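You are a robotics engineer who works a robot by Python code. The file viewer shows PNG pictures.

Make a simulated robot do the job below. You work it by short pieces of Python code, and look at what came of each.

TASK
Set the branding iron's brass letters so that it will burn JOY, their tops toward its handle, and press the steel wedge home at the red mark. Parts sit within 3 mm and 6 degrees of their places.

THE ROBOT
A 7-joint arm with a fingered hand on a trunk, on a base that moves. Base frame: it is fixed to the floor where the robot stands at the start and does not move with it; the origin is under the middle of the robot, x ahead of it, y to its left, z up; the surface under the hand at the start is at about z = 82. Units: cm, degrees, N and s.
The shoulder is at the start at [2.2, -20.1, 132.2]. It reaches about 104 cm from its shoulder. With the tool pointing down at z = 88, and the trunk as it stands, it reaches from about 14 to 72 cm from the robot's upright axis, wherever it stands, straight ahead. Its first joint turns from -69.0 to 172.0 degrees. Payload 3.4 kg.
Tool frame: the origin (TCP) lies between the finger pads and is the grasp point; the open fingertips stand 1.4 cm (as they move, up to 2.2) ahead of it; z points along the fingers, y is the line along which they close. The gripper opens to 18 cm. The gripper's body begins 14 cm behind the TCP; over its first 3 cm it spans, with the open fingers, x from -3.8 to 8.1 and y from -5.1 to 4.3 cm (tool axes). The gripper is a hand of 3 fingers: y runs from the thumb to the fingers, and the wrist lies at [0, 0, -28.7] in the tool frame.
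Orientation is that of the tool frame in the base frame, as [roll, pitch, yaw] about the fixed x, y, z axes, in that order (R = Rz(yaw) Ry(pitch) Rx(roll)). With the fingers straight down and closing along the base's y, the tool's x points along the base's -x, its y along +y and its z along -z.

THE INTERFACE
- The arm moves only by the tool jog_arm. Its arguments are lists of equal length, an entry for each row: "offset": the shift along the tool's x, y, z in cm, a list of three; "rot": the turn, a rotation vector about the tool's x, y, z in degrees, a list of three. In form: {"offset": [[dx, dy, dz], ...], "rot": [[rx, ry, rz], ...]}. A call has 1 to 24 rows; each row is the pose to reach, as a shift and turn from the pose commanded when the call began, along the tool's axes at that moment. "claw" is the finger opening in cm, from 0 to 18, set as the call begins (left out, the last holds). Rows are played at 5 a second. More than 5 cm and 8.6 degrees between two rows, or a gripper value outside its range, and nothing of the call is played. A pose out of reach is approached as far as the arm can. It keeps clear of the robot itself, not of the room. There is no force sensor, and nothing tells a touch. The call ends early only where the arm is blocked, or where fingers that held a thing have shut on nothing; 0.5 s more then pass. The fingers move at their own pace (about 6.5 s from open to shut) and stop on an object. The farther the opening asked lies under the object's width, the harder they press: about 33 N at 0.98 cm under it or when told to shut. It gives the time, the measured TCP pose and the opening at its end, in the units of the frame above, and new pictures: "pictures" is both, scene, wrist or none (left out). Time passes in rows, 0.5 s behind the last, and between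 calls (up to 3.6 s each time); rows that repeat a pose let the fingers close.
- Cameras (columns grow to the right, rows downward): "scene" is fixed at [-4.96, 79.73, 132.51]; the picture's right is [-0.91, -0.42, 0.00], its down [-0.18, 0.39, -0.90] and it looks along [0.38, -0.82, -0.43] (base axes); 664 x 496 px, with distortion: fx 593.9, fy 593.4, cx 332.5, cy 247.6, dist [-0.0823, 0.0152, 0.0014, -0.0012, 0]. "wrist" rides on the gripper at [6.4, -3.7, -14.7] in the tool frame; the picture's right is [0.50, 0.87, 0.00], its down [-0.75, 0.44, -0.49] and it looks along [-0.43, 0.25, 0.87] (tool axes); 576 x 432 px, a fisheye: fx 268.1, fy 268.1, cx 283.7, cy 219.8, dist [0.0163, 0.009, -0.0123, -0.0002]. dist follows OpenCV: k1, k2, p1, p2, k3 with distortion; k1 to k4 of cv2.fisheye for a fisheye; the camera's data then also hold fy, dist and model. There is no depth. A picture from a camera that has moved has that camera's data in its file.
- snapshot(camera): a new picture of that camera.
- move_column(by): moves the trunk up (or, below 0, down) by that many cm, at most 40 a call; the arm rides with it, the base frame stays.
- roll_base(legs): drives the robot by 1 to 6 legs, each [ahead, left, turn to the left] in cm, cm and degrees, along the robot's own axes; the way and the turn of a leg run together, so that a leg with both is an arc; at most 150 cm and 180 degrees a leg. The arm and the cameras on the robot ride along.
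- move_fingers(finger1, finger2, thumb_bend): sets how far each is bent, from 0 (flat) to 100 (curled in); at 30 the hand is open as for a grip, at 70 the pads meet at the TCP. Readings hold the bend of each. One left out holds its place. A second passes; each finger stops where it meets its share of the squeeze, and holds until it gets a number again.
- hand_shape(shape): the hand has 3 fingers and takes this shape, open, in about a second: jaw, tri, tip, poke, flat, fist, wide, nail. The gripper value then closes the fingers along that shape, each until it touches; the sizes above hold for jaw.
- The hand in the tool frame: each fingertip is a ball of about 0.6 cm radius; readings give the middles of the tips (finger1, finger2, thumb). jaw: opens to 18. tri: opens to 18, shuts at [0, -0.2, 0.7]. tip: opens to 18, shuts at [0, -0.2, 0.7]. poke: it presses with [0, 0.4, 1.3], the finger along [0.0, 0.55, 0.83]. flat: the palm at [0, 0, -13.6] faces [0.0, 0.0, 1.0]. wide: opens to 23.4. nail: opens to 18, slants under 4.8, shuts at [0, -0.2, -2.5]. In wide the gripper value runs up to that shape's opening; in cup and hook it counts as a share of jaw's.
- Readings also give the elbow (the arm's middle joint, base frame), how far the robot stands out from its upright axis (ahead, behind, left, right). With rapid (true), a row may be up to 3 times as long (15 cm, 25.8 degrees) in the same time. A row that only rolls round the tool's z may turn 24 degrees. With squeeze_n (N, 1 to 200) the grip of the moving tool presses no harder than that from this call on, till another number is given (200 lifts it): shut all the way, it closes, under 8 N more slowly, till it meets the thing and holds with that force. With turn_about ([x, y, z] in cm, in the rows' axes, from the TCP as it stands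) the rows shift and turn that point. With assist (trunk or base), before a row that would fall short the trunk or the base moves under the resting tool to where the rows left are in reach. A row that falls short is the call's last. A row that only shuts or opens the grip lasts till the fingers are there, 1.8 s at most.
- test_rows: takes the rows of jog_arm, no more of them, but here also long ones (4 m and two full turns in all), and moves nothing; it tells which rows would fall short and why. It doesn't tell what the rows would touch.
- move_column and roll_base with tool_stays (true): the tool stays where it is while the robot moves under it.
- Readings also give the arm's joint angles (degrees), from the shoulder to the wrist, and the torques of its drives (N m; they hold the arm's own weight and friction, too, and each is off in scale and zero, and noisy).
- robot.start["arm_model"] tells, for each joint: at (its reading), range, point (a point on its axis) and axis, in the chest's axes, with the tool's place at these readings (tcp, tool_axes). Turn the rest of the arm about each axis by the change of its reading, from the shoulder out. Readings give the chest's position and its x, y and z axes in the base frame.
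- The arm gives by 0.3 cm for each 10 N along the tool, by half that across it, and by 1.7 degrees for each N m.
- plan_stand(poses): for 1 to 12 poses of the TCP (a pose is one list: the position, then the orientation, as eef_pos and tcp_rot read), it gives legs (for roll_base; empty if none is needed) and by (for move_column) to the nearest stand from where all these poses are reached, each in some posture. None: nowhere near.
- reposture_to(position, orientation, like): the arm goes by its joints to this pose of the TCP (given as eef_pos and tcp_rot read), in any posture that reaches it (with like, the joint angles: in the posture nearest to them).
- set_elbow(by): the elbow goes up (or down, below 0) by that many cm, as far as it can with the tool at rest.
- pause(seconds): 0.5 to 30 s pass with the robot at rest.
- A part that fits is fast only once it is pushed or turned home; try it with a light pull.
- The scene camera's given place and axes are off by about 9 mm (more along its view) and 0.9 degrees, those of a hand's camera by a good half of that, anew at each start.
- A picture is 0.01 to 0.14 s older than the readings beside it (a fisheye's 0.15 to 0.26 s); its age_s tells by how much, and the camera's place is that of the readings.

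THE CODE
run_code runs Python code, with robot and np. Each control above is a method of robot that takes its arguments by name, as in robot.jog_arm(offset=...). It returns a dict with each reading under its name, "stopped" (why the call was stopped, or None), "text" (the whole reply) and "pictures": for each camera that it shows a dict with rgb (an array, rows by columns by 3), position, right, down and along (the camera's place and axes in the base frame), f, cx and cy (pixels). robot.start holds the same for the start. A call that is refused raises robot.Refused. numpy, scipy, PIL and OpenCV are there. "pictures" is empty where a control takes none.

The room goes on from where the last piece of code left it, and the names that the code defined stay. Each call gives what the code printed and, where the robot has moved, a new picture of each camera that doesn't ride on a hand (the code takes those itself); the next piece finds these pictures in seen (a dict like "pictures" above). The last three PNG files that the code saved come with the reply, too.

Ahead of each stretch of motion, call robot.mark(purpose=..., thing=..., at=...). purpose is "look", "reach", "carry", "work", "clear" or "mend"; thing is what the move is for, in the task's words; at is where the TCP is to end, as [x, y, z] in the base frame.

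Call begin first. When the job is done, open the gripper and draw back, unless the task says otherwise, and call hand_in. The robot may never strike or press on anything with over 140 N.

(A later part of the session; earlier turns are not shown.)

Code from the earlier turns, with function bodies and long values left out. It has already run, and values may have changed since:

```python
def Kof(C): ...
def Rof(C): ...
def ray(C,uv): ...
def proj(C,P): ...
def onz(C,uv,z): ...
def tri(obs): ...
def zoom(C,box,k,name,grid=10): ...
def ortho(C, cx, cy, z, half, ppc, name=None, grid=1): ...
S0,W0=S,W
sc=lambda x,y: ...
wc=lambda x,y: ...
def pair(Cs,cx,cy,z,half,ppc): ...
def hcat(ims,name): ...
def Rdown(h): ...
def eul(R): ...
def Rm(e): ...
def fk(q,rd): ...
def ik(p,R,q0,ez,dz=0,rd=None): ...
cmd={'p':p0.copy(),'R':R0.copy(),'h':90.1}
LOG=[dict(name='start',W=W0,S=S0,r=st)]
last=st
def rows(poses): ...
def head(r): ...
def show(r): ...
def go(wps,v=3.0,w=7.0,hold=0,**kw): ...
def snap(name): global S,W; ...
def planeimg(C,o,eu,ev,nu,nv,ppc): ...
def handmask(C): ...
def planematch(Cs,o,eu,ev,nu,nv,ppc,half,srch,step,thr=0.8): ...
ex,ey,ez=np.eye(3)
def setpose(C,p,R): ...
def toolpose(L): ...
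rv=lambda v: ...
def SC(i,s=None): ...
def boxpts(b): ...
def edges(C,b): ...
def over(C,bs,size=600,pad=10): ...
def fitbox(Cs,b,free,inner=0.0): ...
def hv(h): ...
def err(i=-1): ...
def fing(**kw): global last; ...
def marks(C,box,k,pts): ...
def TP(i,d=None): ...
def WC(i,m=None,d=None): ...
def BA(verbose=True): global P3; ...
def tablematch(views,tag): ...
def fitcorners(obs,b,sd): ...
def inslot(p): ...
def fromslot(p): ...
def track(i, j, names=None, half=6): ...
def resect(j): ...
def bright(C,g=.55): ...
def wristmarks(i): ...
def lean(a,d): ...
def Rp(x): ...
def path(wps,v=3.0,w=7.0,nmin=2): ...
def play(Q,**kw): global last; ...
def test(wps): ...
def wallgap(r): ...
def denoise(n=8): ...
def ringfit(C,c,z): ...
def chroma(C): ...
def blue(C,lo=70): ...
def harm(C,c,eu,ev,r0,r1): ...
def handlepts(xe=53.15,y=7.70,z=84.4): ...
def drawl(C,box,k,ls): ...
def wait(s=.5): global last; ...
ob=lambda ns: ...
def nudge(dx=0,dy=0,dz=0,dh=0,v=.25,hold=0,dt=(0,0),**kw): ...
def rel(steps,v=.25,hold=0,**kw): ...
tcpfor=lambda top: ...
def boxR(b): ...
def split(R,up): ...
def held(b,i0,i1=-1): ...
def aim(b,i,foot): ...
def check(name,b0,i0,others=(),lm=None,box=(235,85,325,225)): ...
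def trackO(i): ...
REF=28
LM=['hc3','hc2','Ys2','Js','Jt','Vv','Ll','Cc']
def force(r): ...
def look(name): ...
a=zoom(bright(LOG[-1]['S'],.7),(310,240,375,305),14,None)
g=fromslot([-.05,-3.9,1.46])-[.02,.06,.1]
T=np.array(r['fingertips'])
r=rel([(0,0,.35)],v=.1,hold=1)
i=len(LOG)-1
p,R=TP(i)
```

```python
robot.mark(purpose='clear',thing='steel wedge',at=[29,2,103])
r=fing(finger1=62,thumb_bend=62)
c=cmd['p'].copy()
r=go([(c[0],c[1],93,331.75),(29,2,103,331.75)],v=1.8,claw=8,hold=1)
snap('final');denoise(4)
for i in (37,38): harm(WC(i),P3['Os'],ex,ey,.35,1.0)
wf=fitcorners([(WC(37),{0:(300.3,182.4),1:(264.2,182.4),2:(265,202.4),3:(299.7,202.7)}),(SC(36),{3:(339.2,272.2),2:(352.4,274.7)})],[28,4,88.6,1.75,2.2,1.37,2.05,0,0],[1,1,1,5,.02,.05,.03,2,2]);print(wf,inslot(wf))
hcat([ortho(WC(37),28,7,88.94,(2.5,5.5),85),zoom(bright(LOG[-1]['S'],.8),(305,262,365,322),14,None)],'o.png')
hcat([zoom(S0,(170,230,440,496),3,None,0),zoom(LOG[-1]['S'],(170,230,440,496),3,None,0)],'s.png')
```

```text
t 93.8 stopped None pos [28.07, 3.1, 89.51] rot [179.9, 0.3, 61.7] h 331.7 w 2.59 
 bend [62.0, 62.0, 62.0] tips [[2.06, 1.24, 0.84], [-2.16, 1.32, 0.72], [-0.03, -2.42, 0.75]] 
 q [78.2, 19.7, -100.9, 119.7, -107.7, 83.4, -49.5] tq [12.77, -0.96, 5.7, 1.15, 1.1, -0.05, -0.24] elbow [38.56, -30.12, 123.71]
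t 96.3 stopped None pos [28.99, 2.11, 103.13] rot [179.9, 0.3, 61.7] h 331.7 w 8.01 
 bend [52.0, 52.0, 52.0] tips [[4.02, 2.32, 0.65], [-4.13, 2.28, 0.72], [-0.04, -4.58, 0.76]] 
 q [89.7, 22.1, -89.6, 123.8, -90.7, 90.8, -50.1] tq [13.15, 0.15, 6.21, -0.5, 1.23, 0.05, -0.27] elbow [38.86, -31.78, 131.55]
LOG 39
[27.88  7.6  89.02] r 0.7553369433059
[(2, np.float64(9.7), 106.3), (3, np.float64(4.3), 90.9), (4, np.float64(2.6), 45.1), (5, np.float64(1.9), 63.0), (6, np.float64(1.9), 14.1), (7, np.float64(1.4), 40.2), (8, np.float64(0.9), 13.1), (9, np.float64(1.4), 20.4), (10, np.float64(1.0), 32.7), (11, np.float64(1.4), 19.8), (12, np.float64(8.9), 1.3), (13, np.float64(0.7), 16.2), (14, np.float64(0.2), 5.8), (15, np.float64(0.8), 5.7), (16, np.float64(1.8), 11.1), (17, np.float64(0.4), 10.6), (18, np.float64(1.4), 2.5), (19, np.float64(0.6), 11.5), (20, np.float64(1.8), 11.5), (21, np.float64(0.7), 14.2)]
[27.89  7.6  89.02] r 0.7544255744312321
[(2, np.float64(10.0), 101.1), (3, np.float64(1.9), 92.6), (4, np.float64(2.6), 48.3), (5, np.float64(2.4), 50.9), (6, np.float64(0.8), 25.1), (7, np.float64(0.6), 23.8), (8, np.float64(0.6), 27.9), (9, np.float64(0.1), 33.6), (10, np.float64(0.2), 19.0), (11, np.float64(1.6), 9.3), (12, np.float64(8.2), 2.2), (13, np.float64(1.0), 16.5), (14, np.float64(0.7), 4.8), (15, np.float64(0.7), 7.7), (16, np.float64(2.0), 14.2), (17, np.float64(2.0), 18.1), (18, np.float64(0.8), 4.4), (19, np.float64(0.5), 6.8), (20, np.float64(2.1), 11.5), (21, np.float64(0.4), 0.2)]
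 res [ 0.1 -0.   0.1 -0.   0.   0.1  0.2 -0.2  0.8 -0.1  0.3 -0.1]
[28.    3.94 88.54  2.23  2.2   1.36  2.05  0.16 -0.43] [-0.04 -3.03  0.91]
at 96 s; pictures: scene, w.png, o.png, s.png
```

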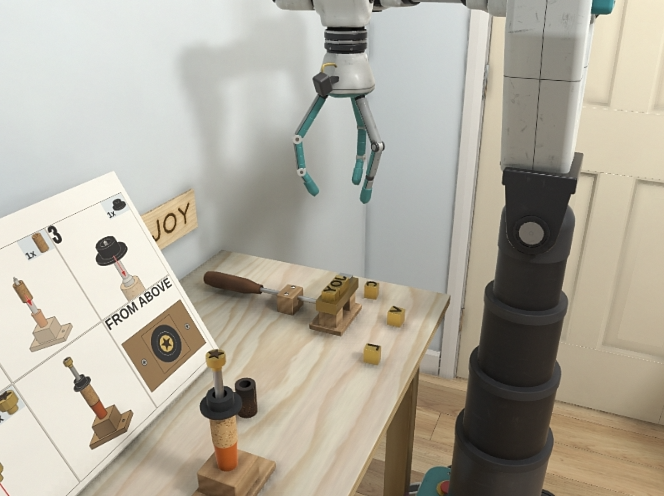

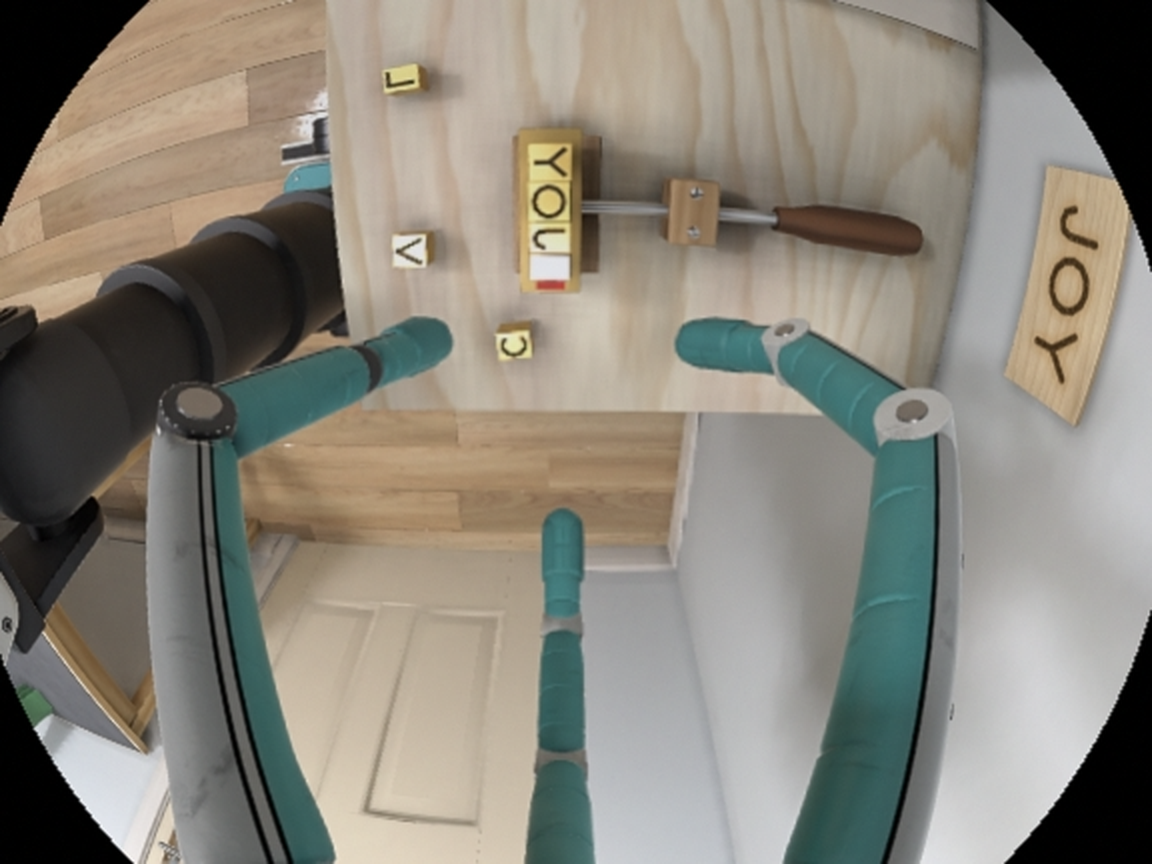

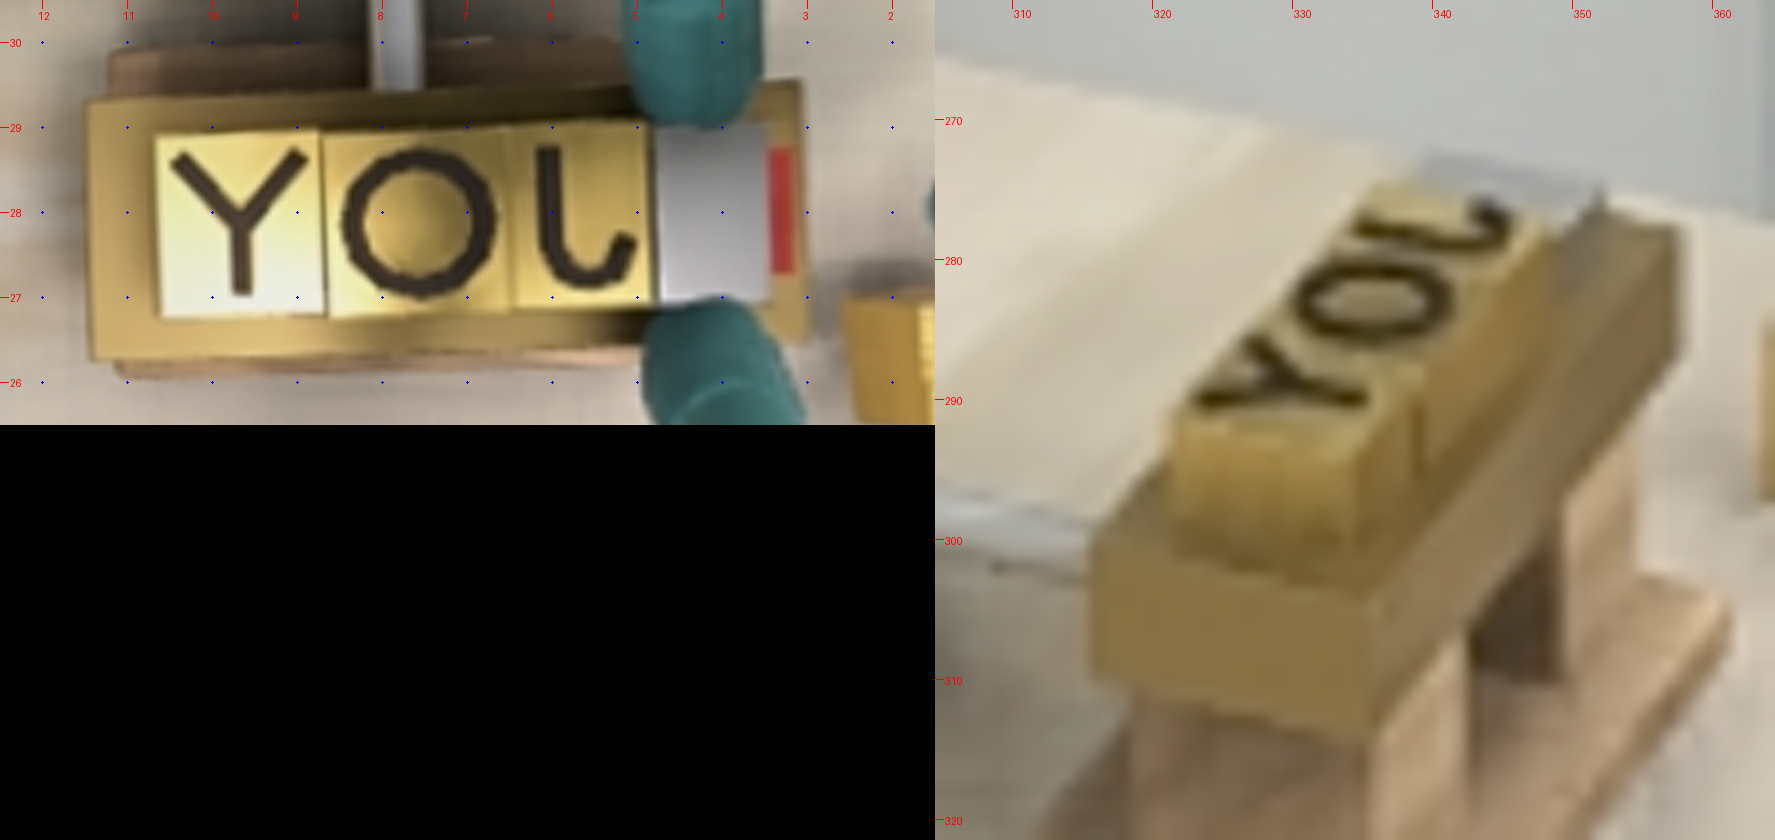

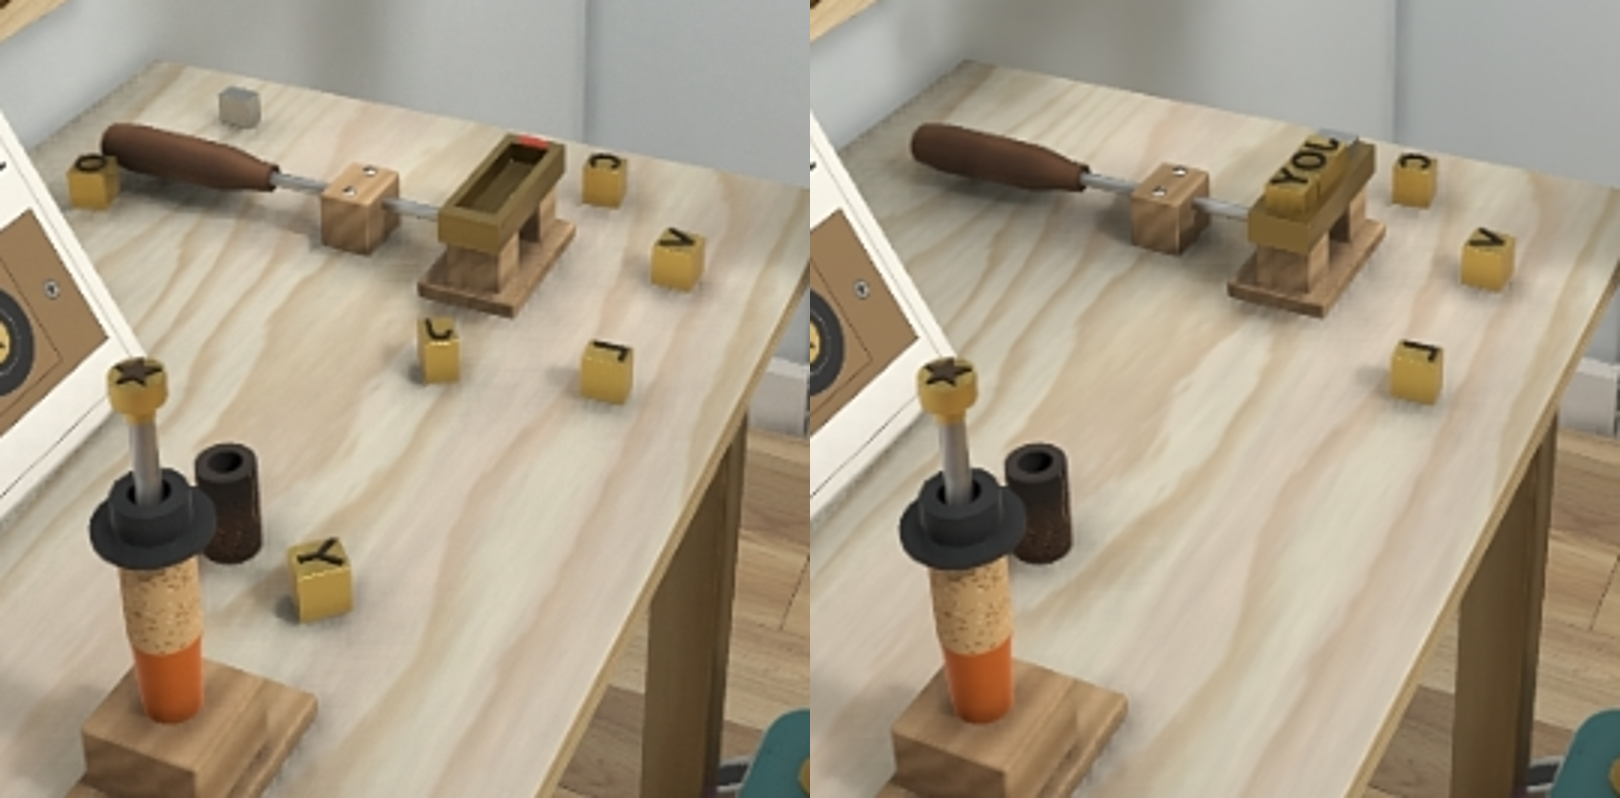

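Request:
hand_in()

```text
Handed in.
```

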